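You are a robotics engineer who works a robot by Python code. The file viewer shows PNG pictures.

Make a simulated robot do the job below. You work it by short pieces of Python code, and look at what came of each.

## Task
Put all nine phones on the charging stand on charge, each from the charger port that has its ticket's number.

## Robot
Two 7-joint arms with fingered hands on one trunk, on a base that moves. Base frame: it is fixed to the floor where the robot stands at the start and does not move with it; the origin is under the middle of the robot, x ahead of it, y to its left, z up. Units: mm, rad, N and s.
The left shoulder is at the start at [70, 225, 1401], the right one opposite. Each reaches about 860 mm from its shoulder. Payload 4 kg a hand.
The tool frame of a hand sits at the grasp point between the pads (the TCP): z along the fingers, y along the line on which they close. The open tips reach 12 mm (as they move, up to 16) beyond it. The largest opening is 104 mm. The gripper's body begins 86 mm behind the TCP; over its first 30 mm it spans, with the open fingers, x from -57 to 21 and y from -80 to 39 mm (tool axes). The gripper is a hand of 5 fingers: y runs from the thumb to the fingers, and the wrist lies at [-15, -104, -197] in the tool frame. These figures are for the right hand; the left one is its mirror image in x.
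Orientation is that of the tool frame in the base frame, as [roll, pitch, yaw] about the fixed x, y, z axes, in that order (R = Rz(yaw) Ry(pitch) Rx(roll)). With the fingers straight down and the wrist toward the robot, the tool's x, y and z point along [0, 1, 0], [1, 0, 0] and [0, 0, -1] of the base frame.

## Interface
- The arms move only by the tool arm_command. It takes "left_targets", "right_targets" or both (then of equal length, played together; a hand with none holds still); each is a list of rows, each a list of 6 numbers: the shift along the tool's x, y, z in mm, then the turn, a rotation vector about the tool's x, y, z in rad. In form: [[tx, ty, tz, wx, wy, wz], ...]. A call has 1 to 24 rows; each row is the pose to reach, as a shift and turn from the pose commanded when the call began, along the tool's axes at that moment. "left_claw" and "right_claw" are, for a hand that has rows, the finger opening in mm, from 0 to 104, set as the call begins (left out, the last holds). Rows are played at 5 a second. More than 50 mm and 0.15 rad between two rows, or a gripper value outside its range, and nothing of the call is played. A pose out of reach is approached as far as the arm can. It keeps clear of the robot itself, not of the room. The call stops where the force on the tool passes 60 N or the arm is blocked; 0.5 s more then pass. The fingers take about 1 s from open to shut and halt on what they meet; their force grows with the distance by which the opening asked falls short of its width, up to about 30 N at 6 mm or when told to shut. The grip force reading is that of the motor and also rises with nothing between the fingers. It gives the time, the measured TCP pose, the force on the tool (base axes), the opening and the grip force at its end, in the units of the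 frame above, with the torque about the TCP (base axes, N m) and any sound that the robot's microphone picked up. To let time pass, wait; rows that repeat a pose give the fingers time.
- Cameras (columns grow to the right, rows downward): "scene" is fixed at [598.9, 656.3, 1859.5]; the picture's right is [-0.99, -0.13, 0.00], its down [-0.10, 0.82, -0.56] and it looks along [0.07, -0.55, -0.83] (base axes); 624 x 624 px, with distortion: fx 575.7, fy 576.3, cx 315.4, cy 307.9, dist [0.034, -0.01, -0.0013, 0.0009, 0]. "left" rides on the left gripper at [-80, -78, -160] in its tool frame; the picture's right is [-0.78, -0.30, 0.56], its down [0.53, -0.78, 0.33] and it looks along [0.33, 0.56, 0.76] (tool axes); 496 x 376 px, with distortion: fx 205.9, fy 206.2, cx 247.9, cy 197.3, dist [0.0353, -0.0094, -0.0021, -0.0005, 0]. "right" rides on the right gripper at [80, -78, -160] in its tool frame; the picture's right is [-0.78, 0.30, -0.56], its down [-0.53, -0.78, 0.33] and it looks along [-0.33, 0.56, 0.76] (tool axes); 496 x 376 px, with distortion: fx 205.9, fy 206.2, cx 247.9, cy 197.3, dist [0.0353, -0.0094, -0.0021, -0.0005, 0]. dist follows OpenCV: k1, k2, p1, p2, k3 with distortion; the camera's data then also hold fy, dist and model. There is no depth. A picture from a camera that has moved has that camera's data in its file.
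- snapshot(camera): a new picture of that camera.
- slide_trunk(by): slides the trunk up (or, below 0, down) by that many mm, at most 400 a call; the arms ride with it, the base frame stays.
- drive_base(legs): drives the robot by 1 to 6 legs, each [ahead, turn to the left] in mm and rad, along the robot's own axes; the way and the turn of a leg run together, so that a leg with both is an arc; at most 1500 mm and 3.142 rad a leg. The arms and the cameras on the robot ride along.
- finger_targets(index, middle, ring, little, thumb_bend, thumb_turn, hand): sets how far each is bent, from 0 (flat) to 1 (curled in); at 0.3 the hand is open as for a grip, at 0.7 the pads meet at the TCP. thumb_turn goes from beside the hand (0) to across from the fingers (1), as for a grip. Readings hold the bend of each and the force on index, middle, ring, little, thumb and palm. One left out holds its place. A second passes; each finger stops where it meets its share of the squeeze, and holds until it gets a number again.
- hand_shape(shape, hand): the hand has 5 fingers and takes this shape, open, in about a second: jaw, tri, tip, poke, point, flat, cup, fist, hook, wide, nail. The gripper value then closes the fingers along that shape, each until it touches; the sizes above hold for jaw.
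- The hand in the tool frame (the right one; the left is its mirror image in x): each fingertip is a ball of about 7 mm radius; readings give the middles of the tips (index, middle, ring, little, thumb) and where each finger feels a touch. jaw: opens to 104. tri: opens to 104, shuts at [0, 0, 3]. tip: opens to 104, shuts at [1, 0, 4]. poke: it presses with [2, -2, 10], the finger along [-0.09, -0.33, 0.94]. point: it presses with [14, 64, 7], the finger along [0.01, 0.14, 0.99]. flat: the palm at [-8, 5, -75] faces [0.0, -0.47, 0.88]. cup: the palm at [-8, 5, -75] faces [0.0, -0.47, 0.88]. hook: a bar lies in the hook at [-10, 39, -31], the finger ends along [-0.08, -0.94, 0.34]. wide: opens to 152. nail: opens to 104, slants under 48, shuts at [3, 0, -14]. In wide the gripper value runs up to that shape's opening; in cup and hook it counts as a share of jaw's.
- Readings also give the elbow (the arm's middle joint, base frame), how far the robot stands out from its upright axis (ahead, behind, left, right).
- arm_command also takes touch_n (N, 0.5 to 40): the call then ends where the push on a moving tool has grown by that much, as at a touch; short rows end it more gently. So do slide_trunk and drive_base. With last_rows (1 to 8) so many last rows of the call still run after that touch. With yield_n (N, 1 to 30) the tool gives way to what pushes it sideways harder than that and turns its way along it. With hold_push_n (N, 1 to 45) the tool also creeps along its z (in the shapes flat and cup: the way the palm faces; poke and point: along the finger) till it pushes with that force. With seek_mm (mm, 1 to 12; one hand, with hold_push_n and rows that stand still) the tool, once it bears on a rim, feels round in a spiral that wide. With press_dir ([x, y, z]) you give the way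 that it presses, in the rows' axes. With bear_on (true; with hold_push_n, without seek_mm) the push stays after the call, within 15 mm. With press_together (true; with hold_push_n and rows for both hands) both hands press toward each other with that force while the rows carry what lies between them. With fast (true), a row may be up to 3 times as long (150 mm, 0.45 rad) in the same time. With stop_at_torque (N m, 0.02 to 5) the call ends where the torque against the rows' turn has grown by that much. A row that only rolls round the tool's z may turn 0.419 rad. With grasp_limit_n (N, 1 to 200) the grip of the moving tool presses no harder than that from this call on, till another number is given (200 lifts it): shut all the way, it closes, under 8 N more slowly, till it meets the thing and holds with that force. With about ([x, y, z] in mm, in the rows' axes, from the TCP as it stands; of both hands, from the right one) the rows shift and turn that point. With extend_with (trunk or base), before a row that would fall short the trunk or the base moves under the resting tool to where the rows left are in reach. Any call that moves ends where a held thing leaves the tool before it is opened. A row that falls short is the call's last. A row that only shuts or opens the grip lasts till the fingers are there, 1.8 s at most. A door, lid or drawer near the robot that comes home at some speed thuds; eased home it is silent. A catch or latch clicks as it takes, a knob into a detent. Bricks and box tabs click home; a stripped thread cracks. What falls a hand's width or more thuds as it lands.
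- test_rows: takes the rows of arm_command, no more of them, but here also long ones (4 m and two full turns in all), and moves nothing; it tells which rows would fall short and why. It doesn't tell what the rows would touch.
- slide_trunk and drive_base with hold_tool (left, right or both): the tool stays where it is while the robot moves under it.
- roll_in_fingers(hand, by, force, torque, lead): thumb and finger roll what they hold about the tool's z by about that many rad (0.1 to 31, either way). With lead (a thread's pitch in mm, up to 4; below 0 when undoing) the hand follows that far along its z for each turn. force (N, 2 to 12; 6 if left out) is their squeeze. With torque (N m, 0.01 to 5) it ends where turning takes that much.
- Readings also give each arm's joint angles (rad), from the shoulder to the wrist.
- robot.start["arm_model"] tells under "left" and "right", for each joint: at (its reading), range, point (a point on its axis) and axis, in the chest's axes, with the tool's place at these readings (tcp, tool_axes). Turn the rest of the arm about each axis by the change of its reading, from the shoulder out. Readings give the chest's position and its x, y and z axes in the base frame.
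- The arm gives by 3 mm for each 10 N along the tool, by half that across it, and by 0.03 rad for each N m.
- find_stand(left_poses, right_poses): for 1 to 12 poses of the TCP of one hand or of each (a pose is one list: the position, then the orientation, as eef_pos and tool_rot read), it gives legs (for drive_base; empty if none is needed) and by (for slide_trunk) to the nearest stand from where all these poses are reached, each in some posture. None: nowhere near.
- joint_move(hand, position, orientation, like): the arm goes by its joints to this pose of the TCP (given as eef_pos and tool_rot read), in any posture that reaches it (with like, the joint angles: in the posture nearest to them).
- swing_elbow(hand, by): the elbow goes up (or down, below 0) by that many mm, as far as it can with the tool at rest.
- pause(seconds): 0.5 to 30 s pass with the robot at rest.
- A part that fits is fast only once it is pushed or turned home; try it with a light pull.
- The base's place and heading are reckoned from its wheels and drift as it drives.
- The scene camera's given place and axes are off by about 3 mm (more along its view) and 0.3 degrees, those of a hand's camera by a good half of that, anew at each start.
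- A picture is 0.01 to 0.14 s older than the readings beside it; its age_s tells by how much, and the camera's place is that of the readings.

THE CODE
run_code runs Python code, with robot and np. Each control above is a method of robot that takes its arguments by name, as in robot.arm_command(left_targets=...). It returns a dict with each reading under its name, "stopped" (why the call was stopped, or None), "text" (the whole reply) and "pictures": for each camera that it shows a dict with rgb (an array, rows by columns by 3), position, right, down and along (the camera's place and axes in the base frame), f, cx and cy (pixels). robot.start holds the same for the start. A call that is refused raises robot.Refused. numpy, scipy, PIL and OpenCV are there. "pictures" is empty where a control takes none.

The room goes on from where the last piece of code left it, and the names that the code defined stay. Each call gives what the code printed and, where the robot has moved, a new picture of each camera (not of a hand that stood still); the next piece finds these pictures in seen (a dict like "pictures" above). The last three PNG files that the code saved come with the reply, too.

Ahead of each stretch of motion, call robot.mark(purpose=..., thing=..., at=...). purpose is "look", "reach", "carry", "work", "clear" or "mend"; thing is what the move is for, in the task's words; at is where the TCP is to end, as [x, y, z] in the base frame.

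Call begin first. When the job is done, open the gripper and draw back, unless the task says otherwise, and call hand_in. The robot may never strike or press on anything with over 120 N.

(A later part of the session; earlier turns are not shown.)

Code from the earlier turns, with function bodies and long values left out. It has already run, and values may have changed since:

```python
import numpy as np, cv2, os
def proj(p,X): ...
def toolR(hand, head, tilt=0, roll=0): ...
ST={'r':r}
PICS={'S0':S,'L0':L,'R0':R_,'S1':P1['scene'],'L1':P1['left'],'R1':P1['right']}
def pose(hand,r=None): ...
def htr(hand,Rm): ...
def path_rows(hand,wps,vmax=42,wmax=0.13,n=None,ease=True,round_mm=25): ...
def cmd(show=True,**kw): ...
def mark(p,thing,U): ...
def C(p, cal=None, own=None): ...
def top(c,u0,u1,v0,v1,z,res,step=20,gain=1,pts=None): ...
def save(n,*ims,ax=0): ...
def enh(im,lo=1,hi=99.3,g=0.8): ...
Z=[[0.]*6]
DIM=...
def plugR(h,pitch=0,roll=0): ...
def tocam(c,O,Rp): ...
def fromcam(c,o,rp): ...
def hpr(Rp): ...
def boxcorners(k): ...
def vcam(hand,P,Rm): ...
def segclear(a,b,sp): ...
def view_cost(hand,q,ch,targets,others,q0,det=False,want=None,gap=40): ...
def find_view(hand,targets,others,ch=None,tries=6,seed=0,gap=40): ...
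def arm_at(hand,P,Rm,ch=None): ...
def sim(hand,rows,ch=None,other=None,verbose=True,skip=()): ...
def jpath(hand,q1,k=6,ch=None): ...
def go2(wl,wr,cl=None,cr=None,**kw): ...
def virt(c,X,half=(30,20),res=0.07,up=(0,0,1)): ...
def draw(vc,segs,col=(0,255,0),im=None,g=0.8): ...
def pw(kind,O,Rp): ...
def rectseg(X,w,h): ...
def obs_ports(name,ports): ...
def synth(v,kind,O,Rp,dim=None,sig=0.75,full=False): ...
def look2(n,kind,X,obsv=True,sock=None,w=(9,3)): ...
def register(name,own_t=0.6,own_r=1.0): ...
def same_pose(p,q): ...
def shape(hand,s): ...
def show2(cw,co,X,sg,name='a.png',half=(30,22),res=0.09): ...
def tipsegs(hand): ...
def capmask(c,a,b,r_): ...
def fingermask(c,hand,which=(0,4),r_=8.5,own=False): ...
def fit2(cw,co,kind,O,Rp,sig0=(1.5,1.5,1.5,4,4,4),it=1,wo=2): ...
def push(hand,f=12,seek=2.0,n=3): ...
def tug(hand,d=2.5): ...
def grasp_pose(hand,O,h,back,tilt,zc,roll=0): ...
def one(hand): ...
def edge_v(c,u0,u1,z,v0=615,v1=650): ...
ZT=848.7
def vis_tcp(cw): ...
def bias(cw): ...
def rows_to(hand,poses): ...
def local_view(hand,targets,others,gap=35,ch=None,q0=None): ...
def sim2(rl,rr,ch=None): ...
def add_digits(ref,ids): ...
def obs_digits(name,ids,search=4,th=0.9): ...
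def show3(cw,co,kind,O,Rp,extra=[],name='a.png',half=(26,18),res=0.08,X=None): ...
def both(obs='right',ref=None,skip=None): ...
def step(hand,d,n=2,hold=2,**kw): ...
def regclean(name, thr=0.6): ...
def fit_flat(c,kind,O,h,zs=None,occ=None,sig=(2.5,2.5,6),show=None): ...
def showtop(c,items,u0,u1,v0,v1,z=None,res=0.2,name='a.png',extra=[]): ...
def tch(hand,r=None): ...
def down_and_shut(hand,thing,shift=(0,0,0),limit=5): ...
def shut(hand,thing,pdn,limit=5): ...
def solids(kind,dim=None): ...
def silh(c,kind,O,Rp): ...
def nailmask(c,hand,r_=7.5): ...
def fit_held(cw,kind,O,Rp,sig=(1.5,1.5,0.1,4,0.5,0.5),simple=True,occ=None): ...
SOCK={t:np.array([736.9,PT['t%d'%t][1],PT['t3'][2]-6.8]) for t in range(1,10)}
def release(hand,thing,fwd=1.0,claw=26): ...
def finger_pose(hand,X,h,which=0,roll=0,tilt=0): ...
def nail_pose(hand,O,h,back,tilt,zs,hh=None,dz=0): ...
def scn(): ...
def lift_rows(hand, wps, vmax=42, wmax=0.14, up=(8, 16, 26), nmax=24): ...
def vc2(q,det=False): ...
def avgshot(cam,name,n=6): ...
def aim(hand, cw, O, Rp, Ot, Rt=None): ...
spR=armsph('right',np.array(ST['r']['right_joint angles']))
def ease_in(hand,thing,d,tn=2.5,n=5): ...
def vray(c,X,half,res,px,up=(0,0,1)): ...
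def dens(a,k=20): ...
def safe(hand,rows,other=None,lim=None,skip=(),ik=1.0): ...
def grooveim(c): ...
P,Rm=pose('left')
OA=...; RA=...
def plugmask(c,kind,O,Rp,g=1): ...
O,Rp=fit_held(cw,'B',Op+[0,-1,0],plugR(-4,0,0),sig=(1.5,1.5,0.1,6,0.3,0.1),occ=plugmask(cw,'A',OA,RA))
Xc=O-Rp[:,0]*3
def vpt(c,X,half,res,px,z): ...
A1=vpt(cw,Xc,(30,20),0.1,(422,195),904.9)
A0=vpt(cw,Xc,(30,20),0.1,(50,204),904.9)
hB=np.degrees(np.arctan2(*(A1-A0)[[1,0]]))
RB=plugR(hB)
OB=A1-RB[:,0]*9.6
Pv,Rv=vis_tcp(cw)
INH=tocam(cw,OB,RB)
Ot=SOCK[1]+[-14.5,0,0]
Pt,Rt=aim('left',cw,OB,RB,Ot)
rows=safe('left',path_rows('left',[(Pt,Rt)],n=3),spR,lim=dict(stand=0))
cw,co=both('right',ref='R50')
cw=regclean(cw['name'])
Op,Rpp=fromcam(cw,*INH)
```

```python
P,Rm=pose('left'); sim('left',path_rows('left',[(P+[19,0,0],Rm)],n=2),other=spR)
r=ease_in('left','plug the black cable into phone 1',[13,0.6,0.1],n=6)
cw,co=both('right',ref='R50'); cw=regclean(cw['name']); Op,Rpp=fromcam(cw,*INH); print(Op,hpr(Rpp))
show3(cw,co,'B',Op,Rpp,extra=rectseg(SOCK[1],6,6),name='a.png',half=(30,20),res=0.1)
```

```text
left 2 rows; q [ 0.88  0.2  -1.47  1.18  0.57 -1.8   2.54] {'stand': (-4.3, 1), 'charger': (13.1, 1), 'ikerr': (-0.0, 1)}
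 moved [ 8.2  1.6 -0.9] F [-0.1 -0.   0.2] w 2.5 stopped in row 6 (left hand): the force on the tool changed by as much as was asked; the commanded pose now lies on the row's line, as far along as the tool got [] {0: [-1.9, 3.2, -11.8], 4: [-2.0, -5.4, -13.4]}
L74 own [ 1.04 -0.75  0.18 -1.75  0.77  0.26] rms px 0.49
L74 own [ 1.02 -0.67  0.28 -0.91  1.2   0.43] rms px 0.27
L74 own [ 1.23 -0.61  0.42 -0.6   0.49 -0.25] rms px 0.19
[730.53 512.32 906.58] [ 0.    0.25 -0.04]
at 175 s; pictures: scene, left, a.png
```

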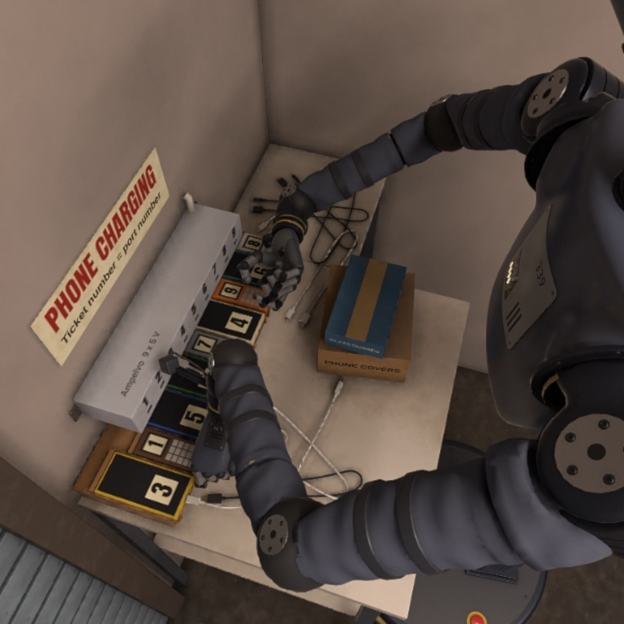

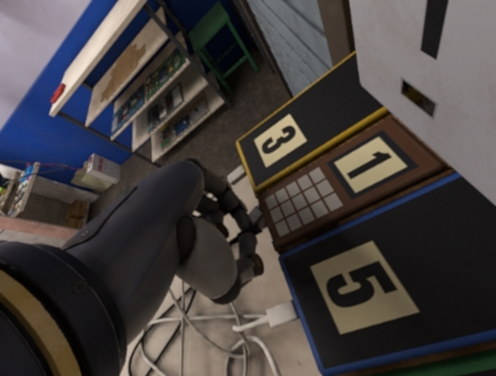

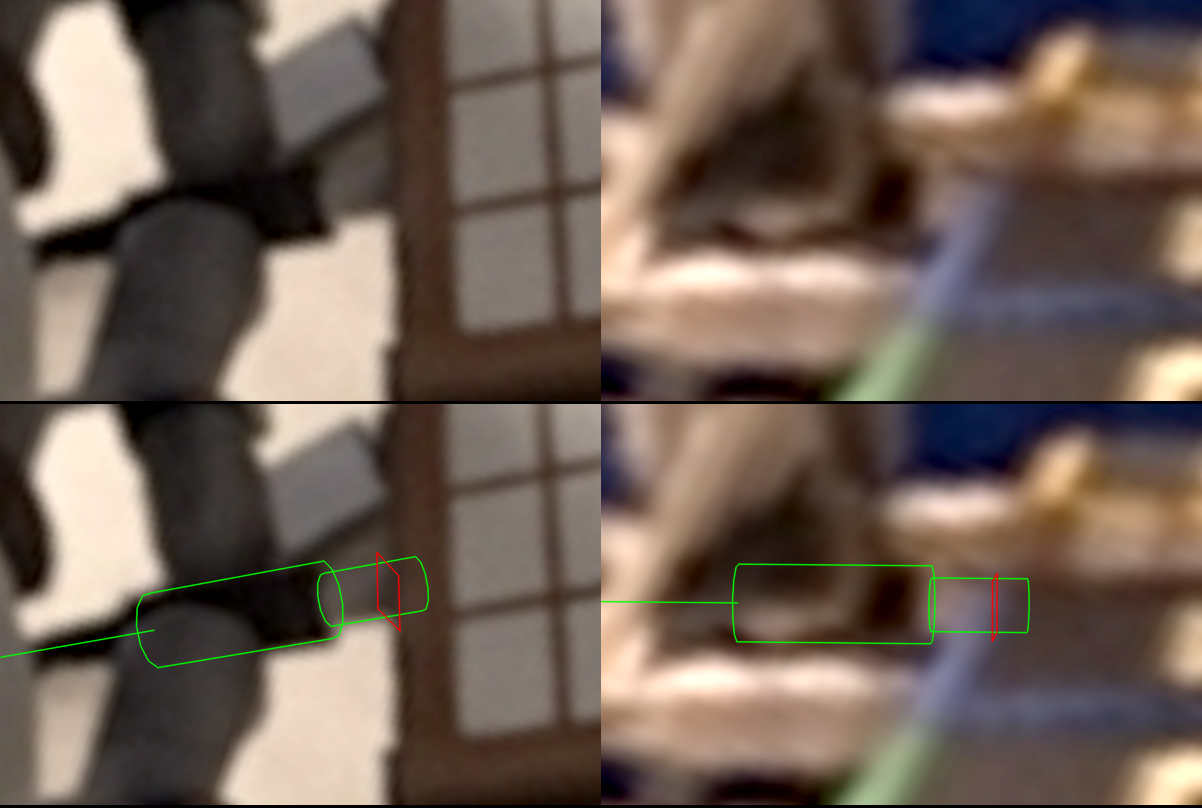

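```python
mark('work','press the black cable home in phone 1',pose('left')[0]+[7,0,0])
r,F,heard=step('left',[6.5,-0.3,0],n=3,hold=2)
cw,co=both('right',ref='R50'); cw=regclean(cw['name']); Op,Rpp=fromcam(cw,*INH); print(Op,hpr(Rpp))
show3(cw,co,'B',Op,Rpp,extra=rectseg(SOCK[1],6,6),name='a.png',half=(30,20),res=0.1)
```

```text
P [717.8 510.8 896.8] F [-7.   0.9 -0.1] w 2.5 ff 16.7 touch [-2.7, 2.9, -11.9] [-1.0, -4.6, -13.7] [] None
L75 own [ 0.27 -1.01  0.62 -1.76  0.11 -0.3 ] rms px 0.56
L75 own [ 0.24 -0.9   0.66 -0.86  0.51  0.01] rms px 0.27
L75 own [ 0.4  -0.86  0.94 -0.42  0.13 -0.41] rms px 0.09
[733.13 512.13 906.93] [ 0.02  0.2  -0.07]
at 176 s; pictures: scene, a.png
```

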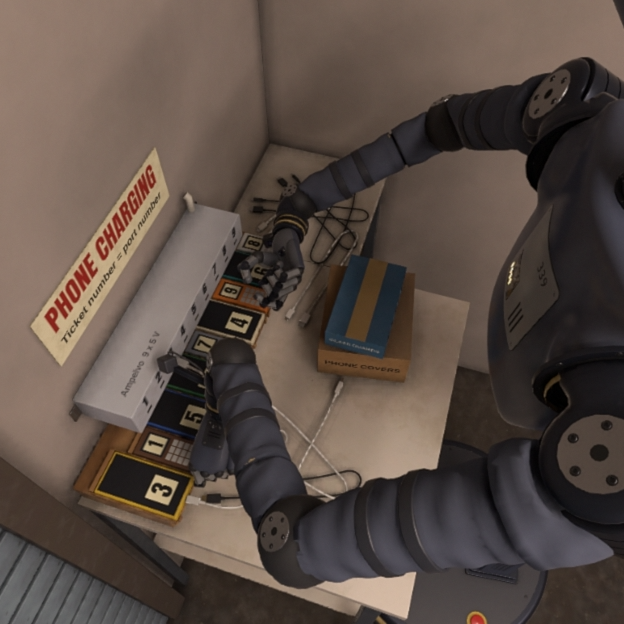

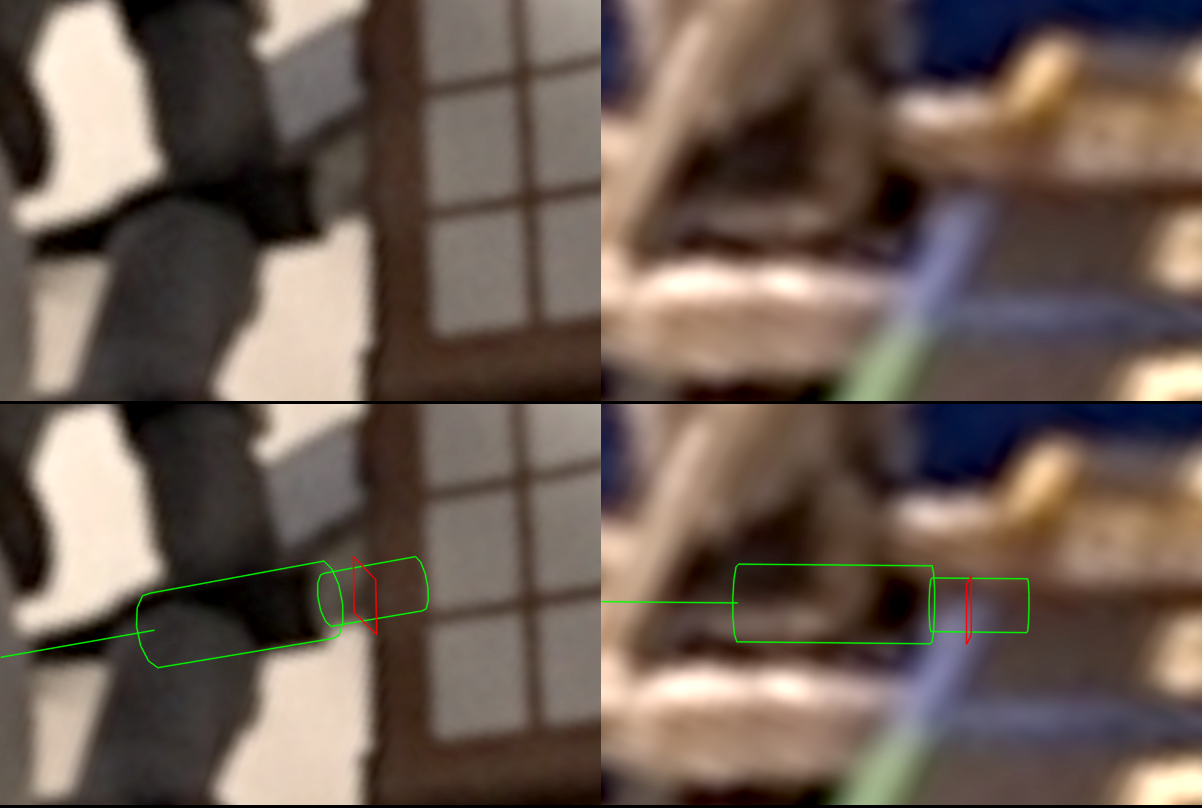

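```python
r,F,heard=step('left',[4.5,0,0],n=3,hold=2)
if not heard and F[0]>-12: r,F,heard=step('left',[2.5,0,0],n=2,hold=2)
cw,co=both('right',ref='R50'); cw=regclean(cw['name']); Op,Rpp=fromcam(cw,*INH); print(Op,hpr(Rpp))
show3(cw,co,'B',Op,Rpp,extra=rectseg(SOCK[1],6,6),name='a.png',half=(30,20),res=0.1)
```

```text
P [719.8 512.3 896.6] F [-11.4   1.3   0. ] w 2.0 ff 16.5 touch [-1.3, 3.0, -12.3] [0.3, -4.5, -13.1] [] None
 P [723.  511.3 896.5] F [-9.6  1.7  0.3] w 1.8 ff 17.5 touch [-1.9, 2.9, -11.2] [-0.7, -4.1, -12.4] ['heard: snap'] None
L76 own [ 0.96 -1.17  0.56 -2.8   0.27 -0.23] rms px 0.55
L76 own [ 0.93 -0.96  0.59 -1.39  0.81  0.12] rms px 0.37
L76 own [ 0.98 -0.78  0.65 -0.51  0.74  0.38] rms px 0.27
L76 own [ 0.95 -0.79  0.74 -0.47  0.84  0.51] rms px 0.24
L76 own [ 1.14 -0.77  1.06 -0.14  0.27 -0.14] rms px 0.09
[738.99 512.44 906.44] [0.1  0.18 0.06]
at 178 s; pictures: scene, left, a.png
```

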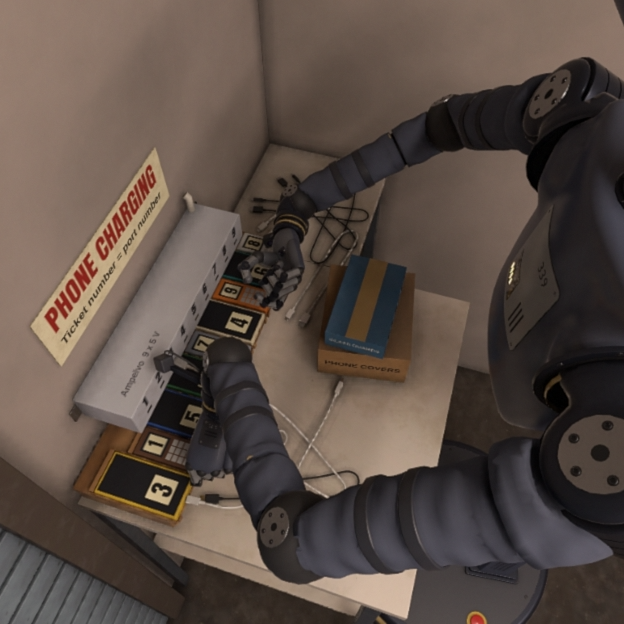

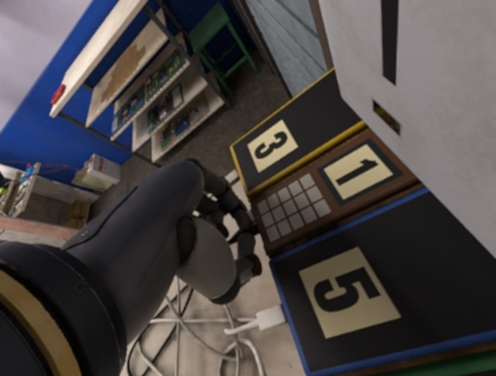

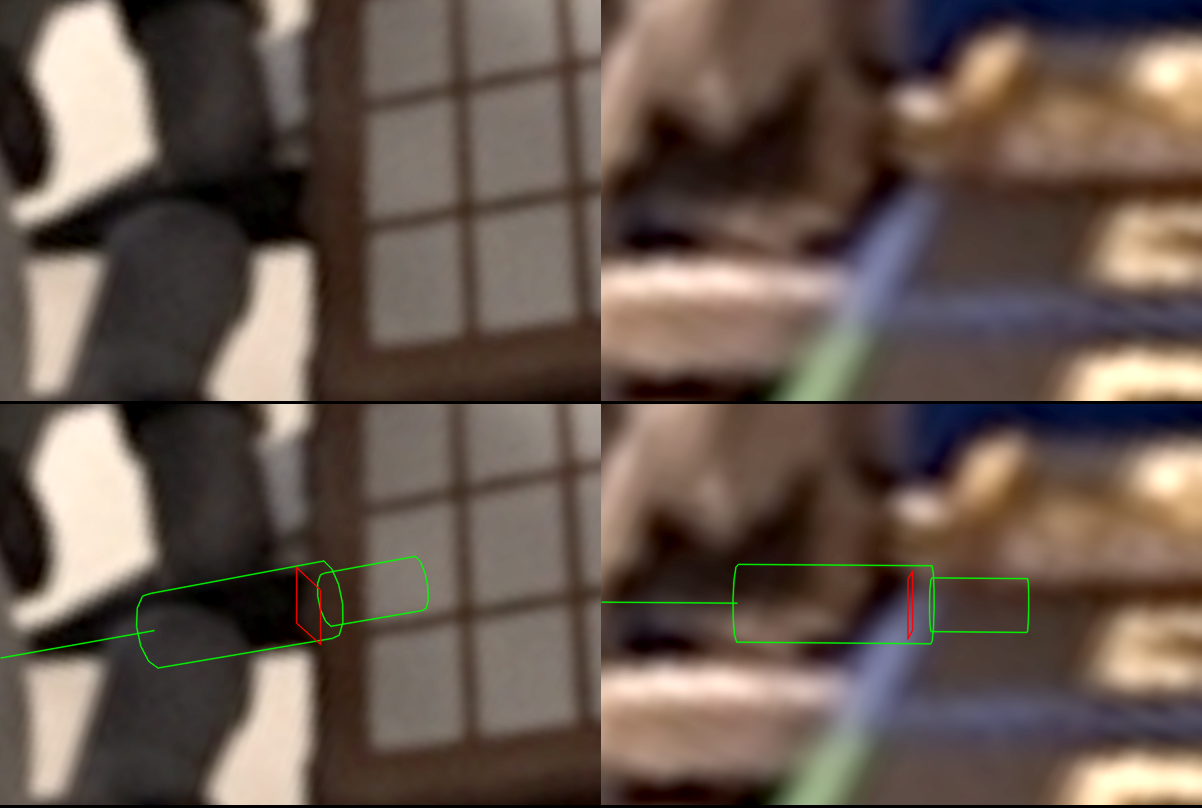

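```python
def pullcheck(hand,thing,F,k=1.5,want=2.6,claw=26,rel=True):
    mark('work','pull-check '+thing,pose(hand)[0]+[-6,0,0])
    d=(abs(min(F[0],0))+want)/k
    r,F2,heard=step(hand,[-d,F[1]/2.0*0.7,0],n=4,hold=2)
    if F2[0]<1.6: r,F2,heard=step(hand,[-(want-F2[0])/1.25,0,0],n=1,hold=2)
    ok=F2[0]>1.5 and not heard
    if ok and rel: release(hand,thing,fwd=F2[0]/2.2,claw=claw); print(' released',pose(hand)[0].round(1),ST['r'][hand+'_width'],tch(hand))
    return ok
ok=pullcheck('left','black cable in phone 1',F,claw=22); print(ok)
cw=one('left'); showtop(cw,[],680,770,470,570,z=908,res=0.17,name='b.png',extra=rectseg(SOCK[1],6,6))
```

```text
P [721.6 512.  896.3] F [ 1.  -0.4 -0.5] w 2.2 ff 17.0 touch [-1.7, 3.5, -10.7] [-3.3, -4.6, -12.3] [] None
 P [721.1 512.1 896. ] F [ 4.  -0.8 -0.4] w 2.2 ff 17.1 touch [-1.9, 2.9, -11.0] [-2.6, -5.3, -11.4] [] None
 released [721.  512.4 896.5] 6.3 None
True
L77 own [ 0.29 -0.66  0.01 -2.6   0.73 -0.09] rms px 0.33
at 181 s; pictures: scene, left, b.png
```

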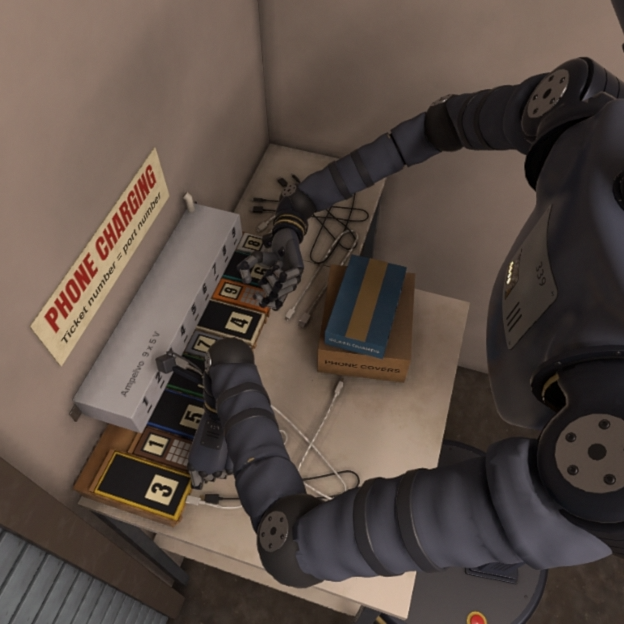

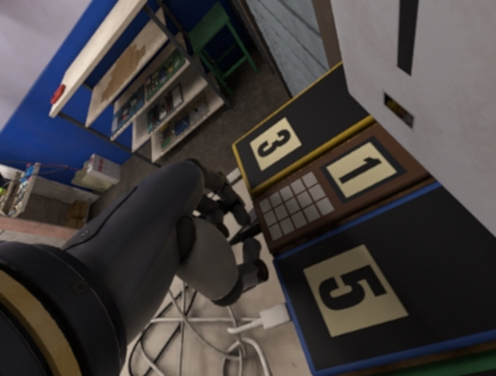

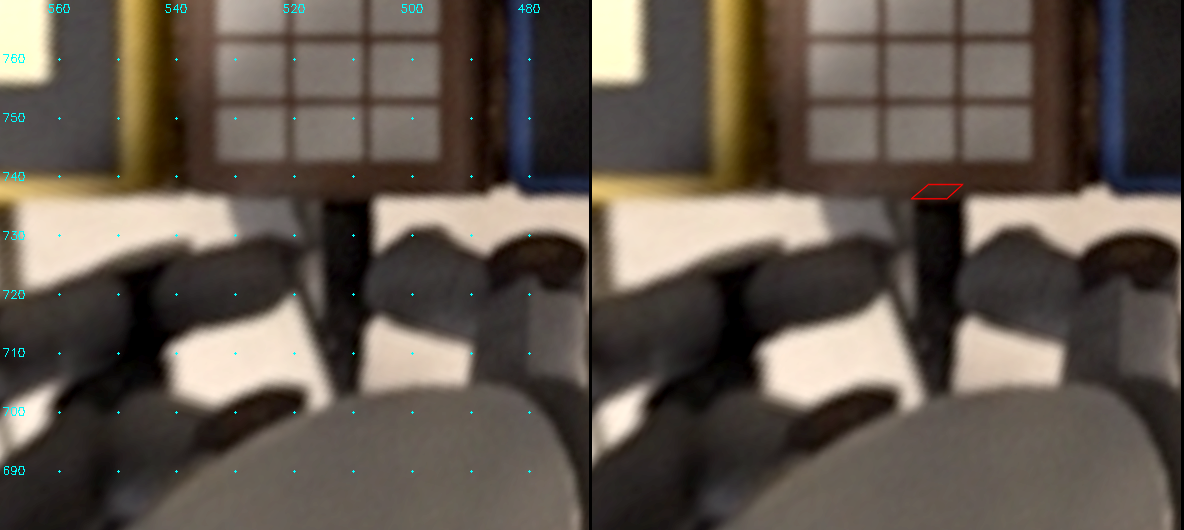

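```python
P,Rm=pose('left'); Ph=np.array([668,520,945.]); Rh=toolR('left',5,3)
rows=path_rows('left',[(P+[-1,0,1],Rm)],n=1)+path_rows('left',[(P+[-6,0,16],Rm),(P+[-25,3,42],Rm),(Ph,Rh)],n=4)
rows=safe('left',rows,spR,lim=dict(stand=-6))
mark('reach','black cable, USB-A plug for port 1',Ph); cmd(left_targets=rows,left_claw=26.)
cw=one('left'); cs=scn()
save('a.png',cv2.resize(cw['rgb'],None,fx=2,fy=2,interpolation=cv2.INTER_CUBIC))
showtop(cw,[],560,760,400,620,res=0.36,name='b.png')
save('c.png',enh(top(cs,420,800,250,640,ZT+5,0.4)))
```

```text
left 5 rows; q [ 0.87  0.35 -1.47  1.57  0.62 -2.01  2.73] {'stand': (1.7, 0), 'charger': (16.7, 0), 'ikerr': (-0.3, 1)}
t 182.8 stopped None
  left P [668.1 519.8 945.7] h/t/r [ 5.   3.2 -0.1] F [0.3 0.7 0.7] w 26.2 g 0.0 tips [-2.4, 19.8, -13.0] [-1.7, -21.1, -15.1] ff [0.0, 0.1, 0.1, 0.1, 0.1, 0.1] elb [ 497.  677. 1198.] q [ 0.87  0.35 -1.47  1.58  0.62 -2.01  2.74]
  >> left joints allow a turn about the tool's z of: [6.283, -0.175]
L78 own [ 0.33 -0.    0.86 -0.04  1.93  4.46] rms px 0.25
at 183 s; pictures: scene, left, a.png, b.png, c.png
```

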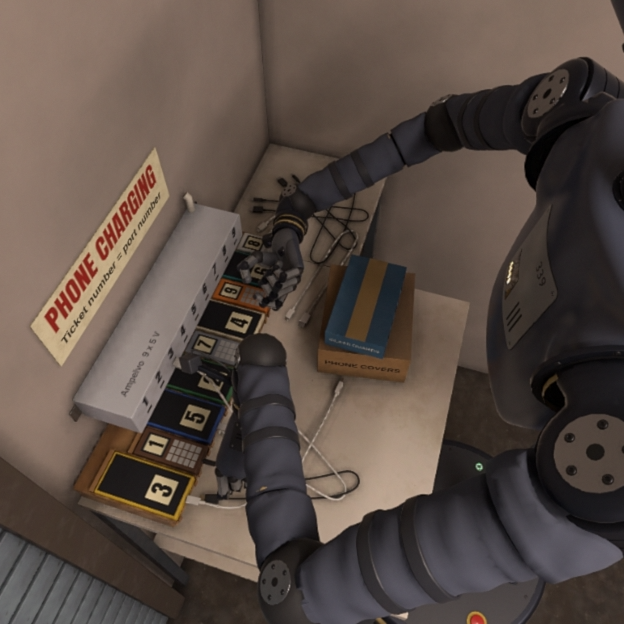

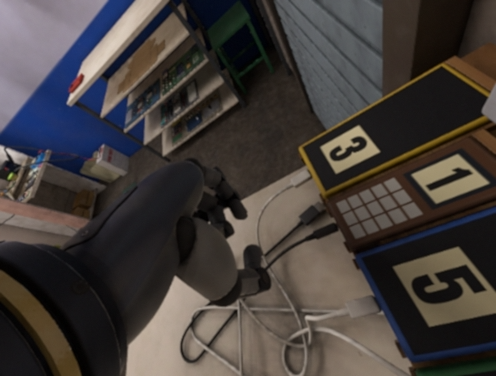

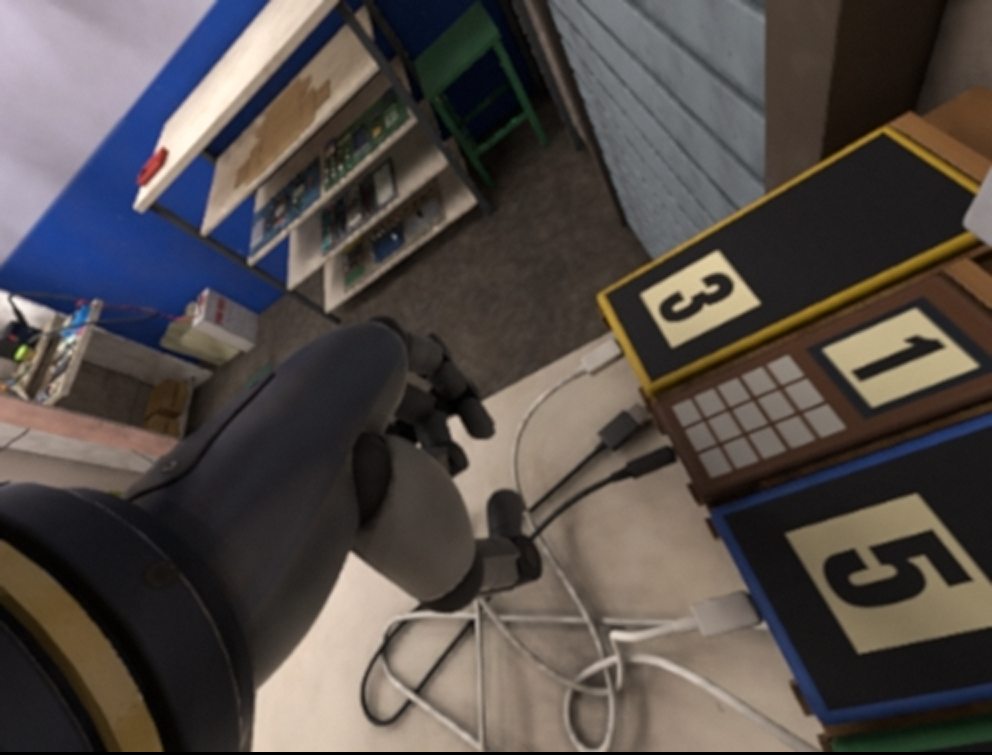

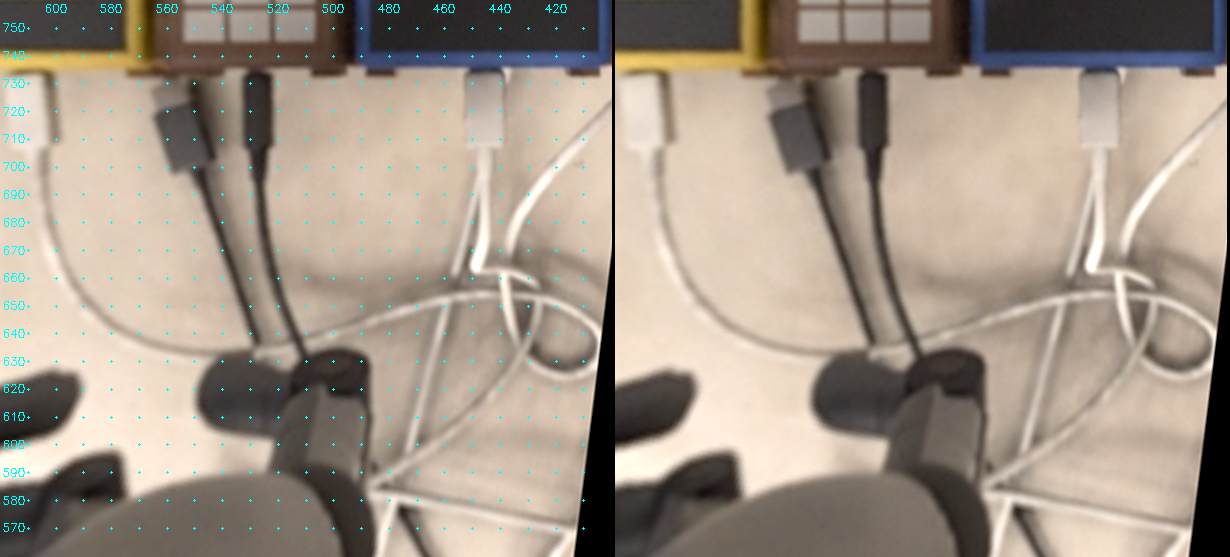

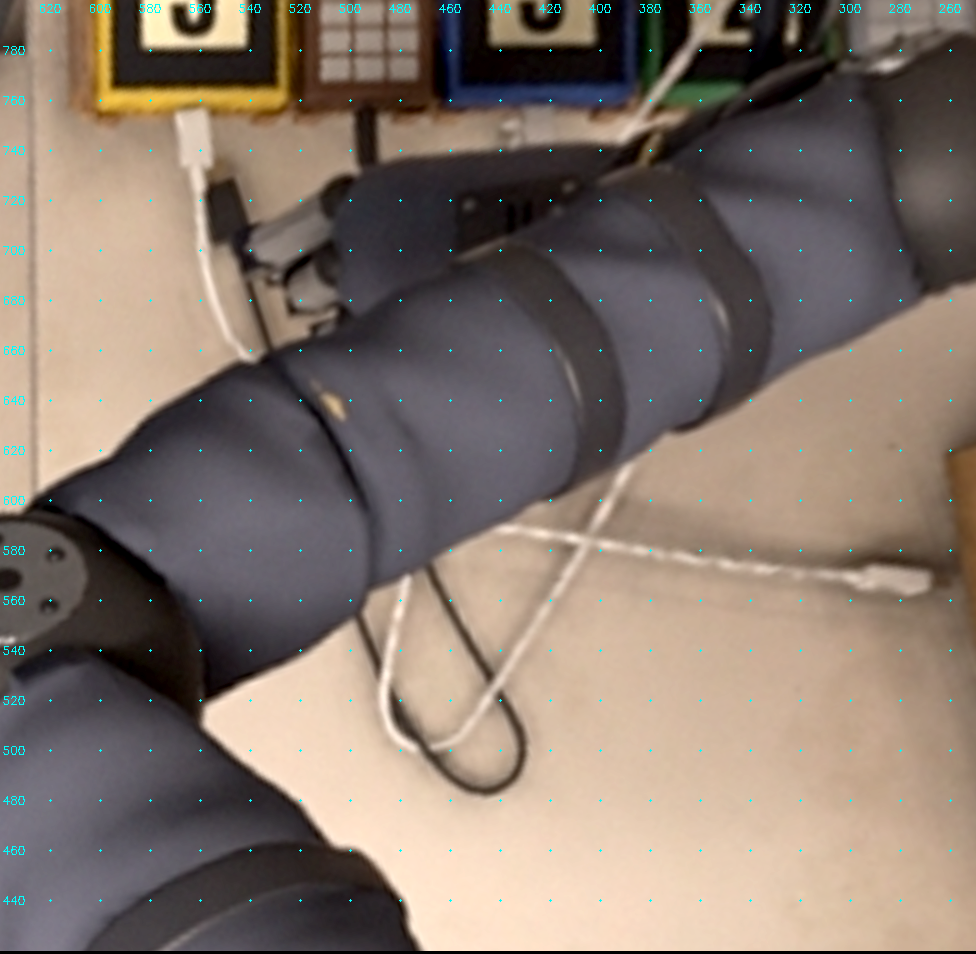

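```python
p=avgshot('left','Lavg4',4); p['own']=PICS[cw['name']]['own']; cl=C(p)
save('a.png',enh(top(cl,460,770,390,630,ZT+2,0.28)))
p=avgshot('scene','Savg',4); p['pre']=False; cs=C(p)
save('b.png',enh(top(cs,700,790,400,600,ZT+4,0.17,step=10)))
p=avgshot('right','Ravg2',4); p['own']=PICS['R50']['own']; ca=C(p)
X=np.array([640,480,870.]); v=virt(ca,X,(150,60),0.25)
grid=[(np.array([u,480,ZT]),np.array([u,480,ZT+4.])) for u in range(500,741,20)]
save('c.png',draw(v,grid,(255,0,0)))
```

```text
at 183 s; pictures: a.png, b.png, c.png
```

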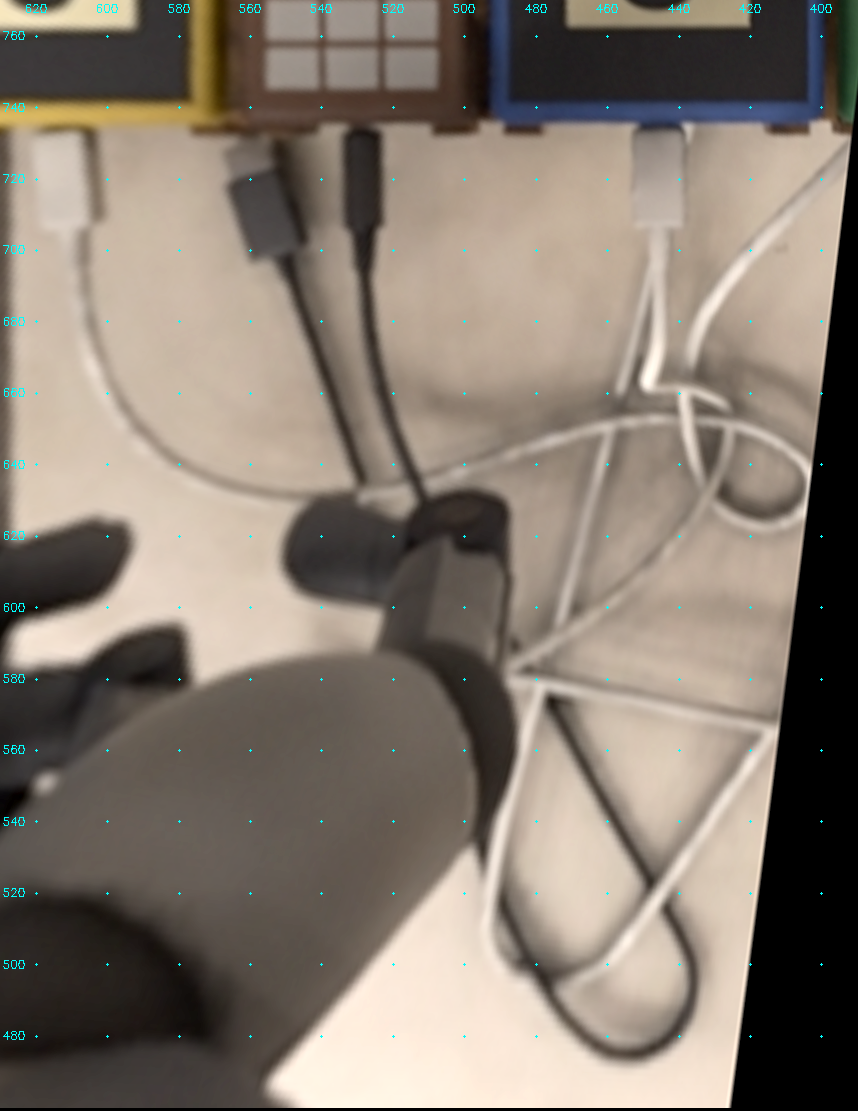

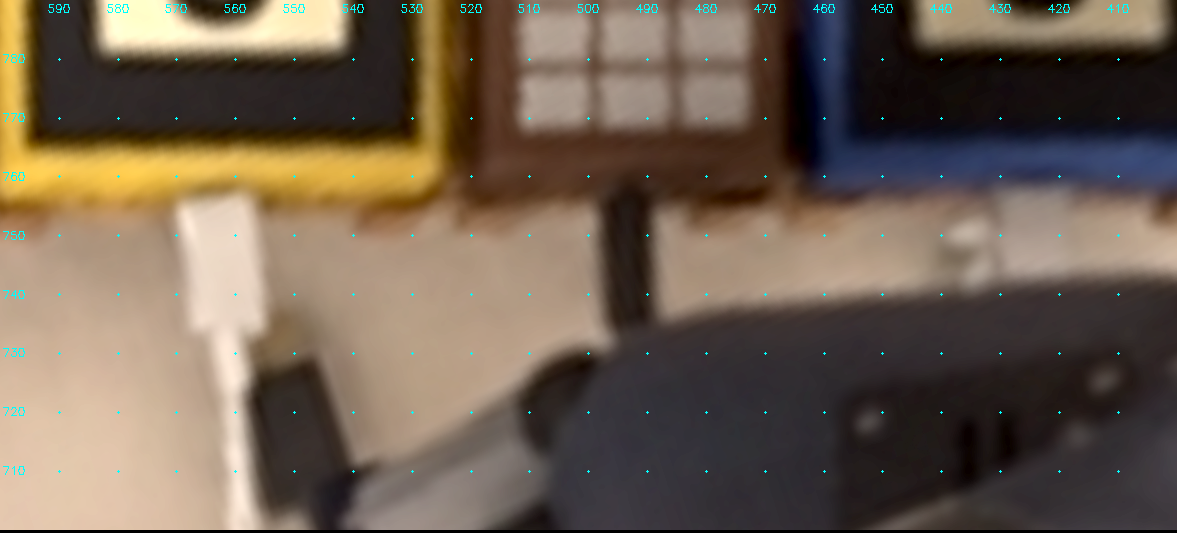

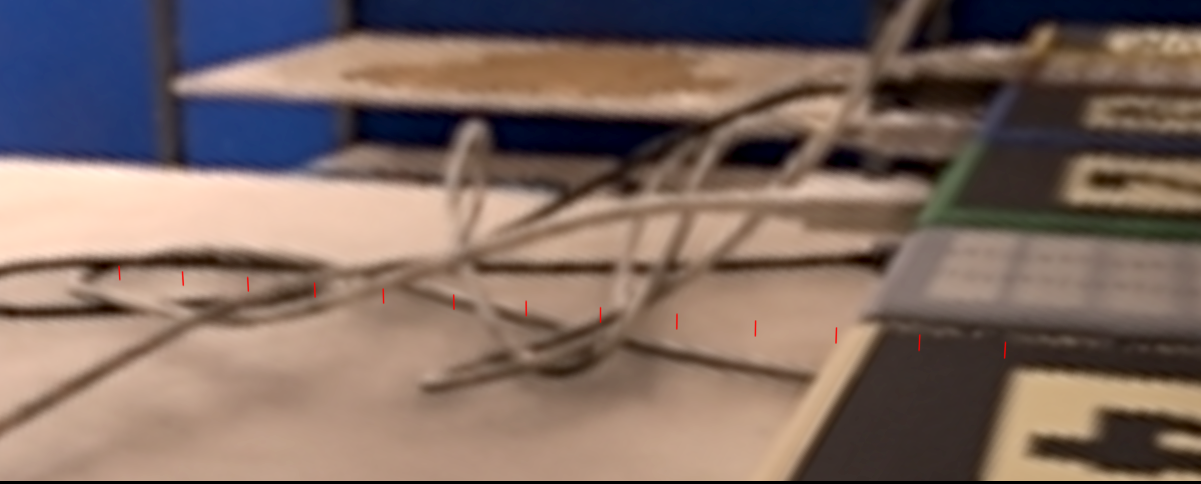

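```python
for X,h in (((555,490),0),((555,490),-8),((500,482),-10),((500,482),-20),((500,482),-30)):
  for dz in (0,40):
    Pt,Rt=nail_pose('left',[X[0],X[1],ZT],h,0,0,ZT,dz=dz); q,e,sp=arm_at('left',Pt,Rt); print(X,h,dz,q.round(2),round(e,1))
P,Rm=pose('left')
Pt,Rt=nail_pose('left',[553,491,ZT],-8,0,0,ZT,dz=14)
wps=[(np.array([600,505,925.]),toolR('left',-12,0)),(Pt+[0,0,45],toolR('left',-14,0)),(Pt,Rt)]
rows=safe('left',path_rows('left',wps),spR)
```

```text
(555, 490) 0 0 [ 0.65  0.33 -1.64  1.59  0.49 -1.9   2.87] 0.0
(555, 490) 0 40 [ 0.72  0.36 -1.66  1.72  0.57 -1.98  2.92] 0.0
(555, 490) -8 0 [ 0.67  0.35 -1.7   1.63  0.44 -1.87  2.79] 0.0
(555, 490) -8 40 [ 0.71  0.38 -1.67  1.76  0.48 -1.97  2.8 ] 0.0
(500, 482) -10 0 [ 0.6   0.37 -1.76  1.75  0.38 -1.93  2.88] 0.1
(500, 482) -10 40 [ 0.72  0.38 -1.83  1.88  0.51 -2.    2.97] 0.0
(500, 482) -20 0 [ 0.63  0.39 -1.84  1.79  0.31 -1.89  2.78] 0.1
(500, 482) -20 40 [ 0.69  0.41 -1.83  1.92  0.36 -1.99  2.8 ] 0.1
(500, 482) -30 0 [ 0.67  0.41 -1.92  1.83  0.24 -1.84  2.68] 0.1
(500, 482) -30 40 [ 0.71  0.44 -1.9   1.96  0.28 -1.94  2.68] 0.1
left 7 rows; q [ 0.68  0.37 -1.69  1.68  0.45 -1.91  2.8 ] {'table': (13.1, 6), 'ikerr': (-0.0, 6)}
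at 183 s; pictures: none, as the robot has not moved
```

```python
mark('mend','draw the two USB-A ends back from under the stand',Pt); cmd(left_targets=rows+[rows[-1]],left_claw=36.)
cw=one('left'); showtop(cw,[],490,620,430,560,z=ZT+3,res=0.22,name='b.png',extra=tipsegs('left'))
p=avgshot('right','Ravg2',4); p['own']=PICS['R50']['own']; ca=C(p)
X=np.array([560,490,865.]); v=virt(ca,X,(100,40),0.17)
grid=[(np.array([u,490,ZT]),np.array([u,490,ZT+4.])) for u in range(480,741,20)]
save('c.png',draw(v,grid,(255,0,0)))
```

```text
t 184.6 stopped None
  left P [550.8 491.2 856.8] h/t/r [-8.2 -0.1  0.3] F [-0.4 -0.8  0.1] w 35.6 g 0.1 tips [-1.6, 25.0, -13.6] [-2.4, -24.7, -15.9] ff [0.0, 0.0, 0.1, 0.1, 0.0, 0.1] elb [ 452.  678. 1152.] q [ 0.67  0.36 -1.69  1.68  0.44 -1.92  2.79]
  >> left joints allow a turn about the tool's z of: [6.283, -0.349]
at 185 s; pictures: scene, left, b.png, c.png
```

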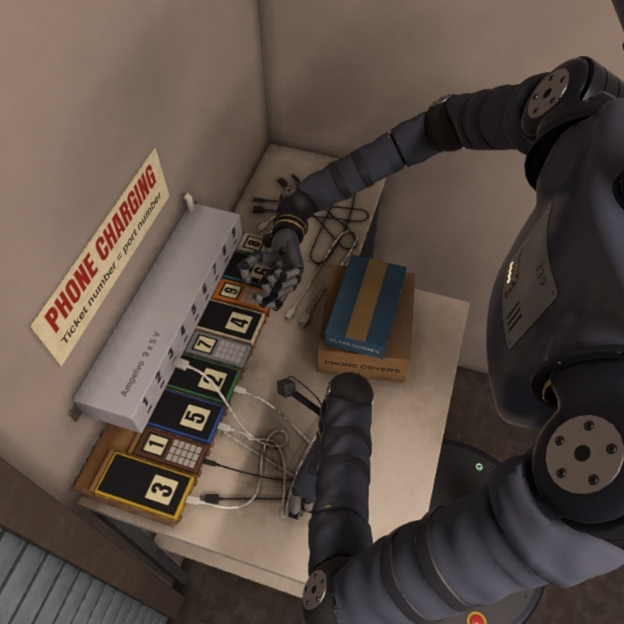

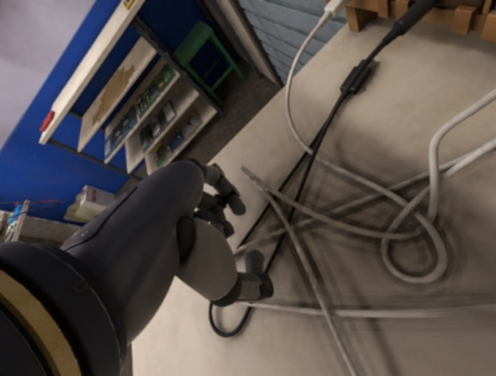

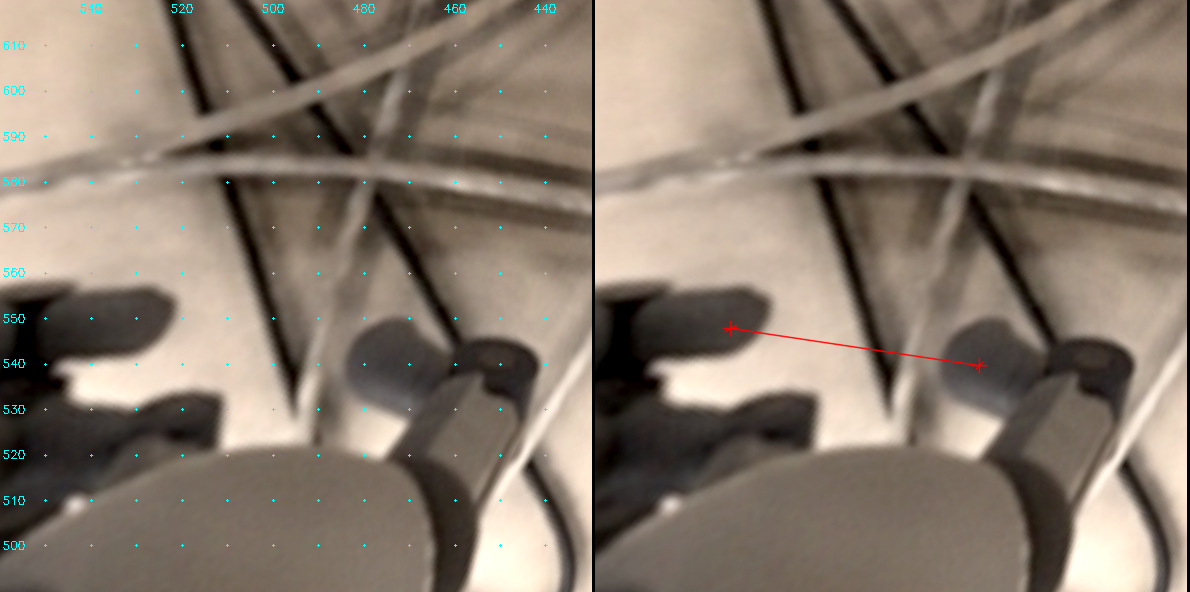

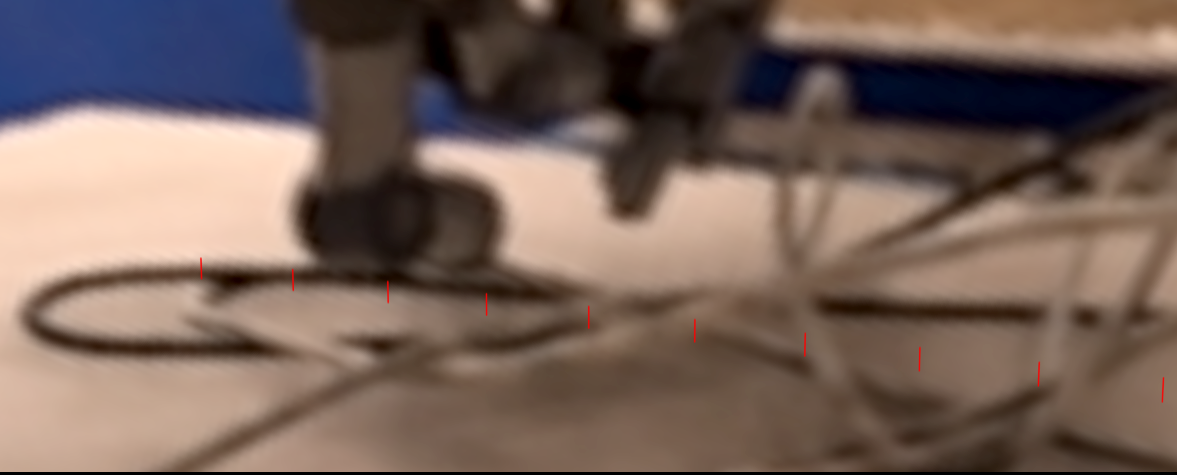

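```python
P,Rm=pose('left')
r=cmd(left_targets=path_rows('left',[(P+[0,2.3,-10],Rm)],n=2),left_claw=26.,show=False)
pdn=down_and_shut('left','')
r=cmd(left_targets=Z*5,left_claw=0.,grasp_limit_n=10,hold_push_n=2,press_dir=pdn); print(tch('left'))
cw=one('left'); showtop(cw,[],490,620,430,560,z=ZT+3,res=0.22,name='b.png',extra=tipsegs('left'))
```

```text
down [551.  494.6 842.6] Fz [0.05, 0.04, 0.61] ff [0.9, 0.0, 0.1, 0.0, 0.0, 0.1] touch {0: [-6.1, 15.7, -7.2]} z [np.float64(849.9)]
t 188.4 stopped None
  left P [551.4 494.6 844. ] h/t/r [-8.2 -0.1  0.3] F [0.3 0.3 4. ] w 0.2 g 8.0 tips [-5.0, 2.4, -13.3] [-2.9, -9.5, -14.0] ff [1.0, 0.0, 0.0, 0.1, 1.5, 0.0] elb [ 448.  673. 1148.] q [ 0.66  0.36 -1.69  1.64  0.42 -1.88  2.78]
  >> left joints allow a turn about the tool's z of: [6.283, -0.524]
{0: [-7.3, 5.4, -6.1], 4: [1.2, -5.6, -5.8]}
at 188 s; pictures: scene, left, b.png
```

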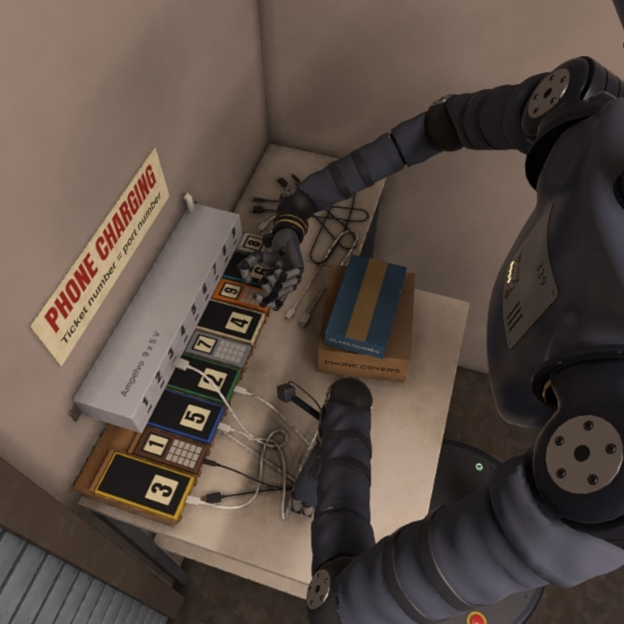

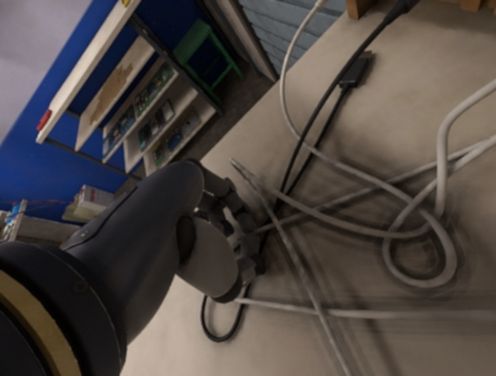

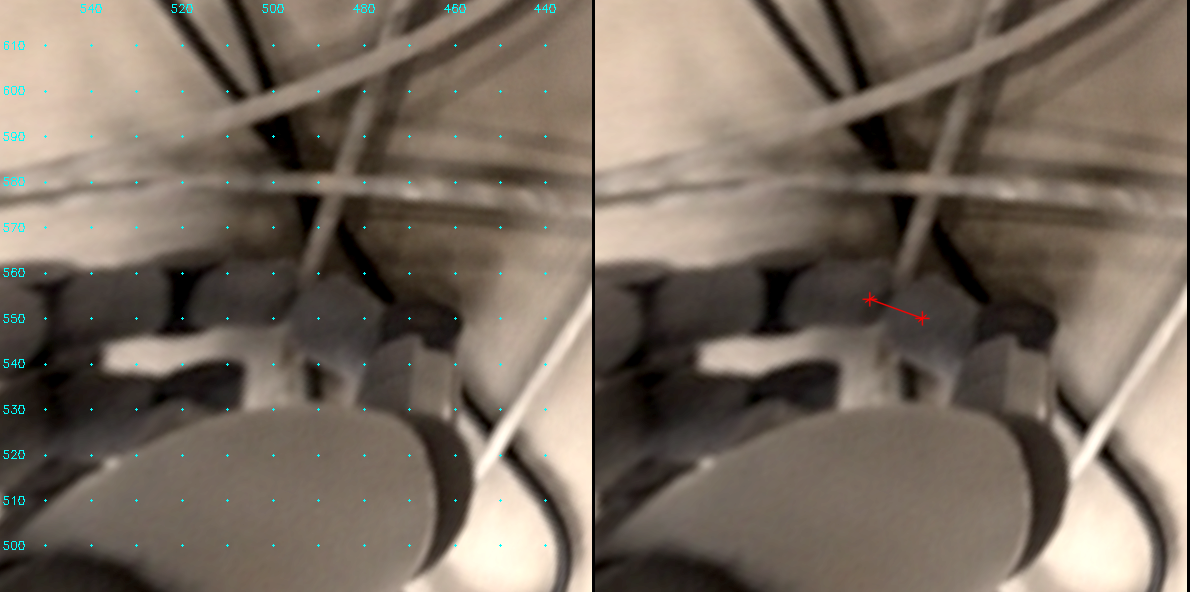

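```python
P,Rm=pose('left'); Rg=toolR('left',-16,0); Pt=P+[-56,-4,4]
rows=safe('left',path_rows('left',[(P+[-4,0,3.5],Rm),(Pt,Rg)],n=6),spR,lim=dict(table=-8))
mark('mend','draw the two USB-A ends back from under the stand',Pt)
r=cmd(left_targets=rows,touch_n=3); print(tch('left'))
cw=one('left'); cs=scn()
save('c.png',enh(top(cs,420,800,250,640,ZT+5,0.4)))
save('a.png',enh(top(cw,440,770,390,630,ZT+2,0.33)))
```

```text
left 6 rows; q [ 0.62  0.41 -1.8   1.8   0.33 -1.91  2.81] {'table': (3.9, 0), 'ikerr': (-0.2, 4)}
t 191.3 stopped None
  left P [495.3 490.4 845.9] h/t/r [-15.9   0.    0. ] F [ 0.3  0.4 -0.2] w 0.2 g 10.0 tips [-3.6, 2.6, -13.5] [-3.8, -10.3, -14.5] ff [0.1, 0.0, 0.1, 0.1, 0.0, 0.0] elb [ 431.  688. 1143.] q [ 0.61  0.41 -1.8   1.8   0.32 -1.92  2.81]
  >> left joints allow a turn about the tool's z of: [6.283, -0.349]
None
at 191 s; pictures: scene, left, c.png, a.png
```

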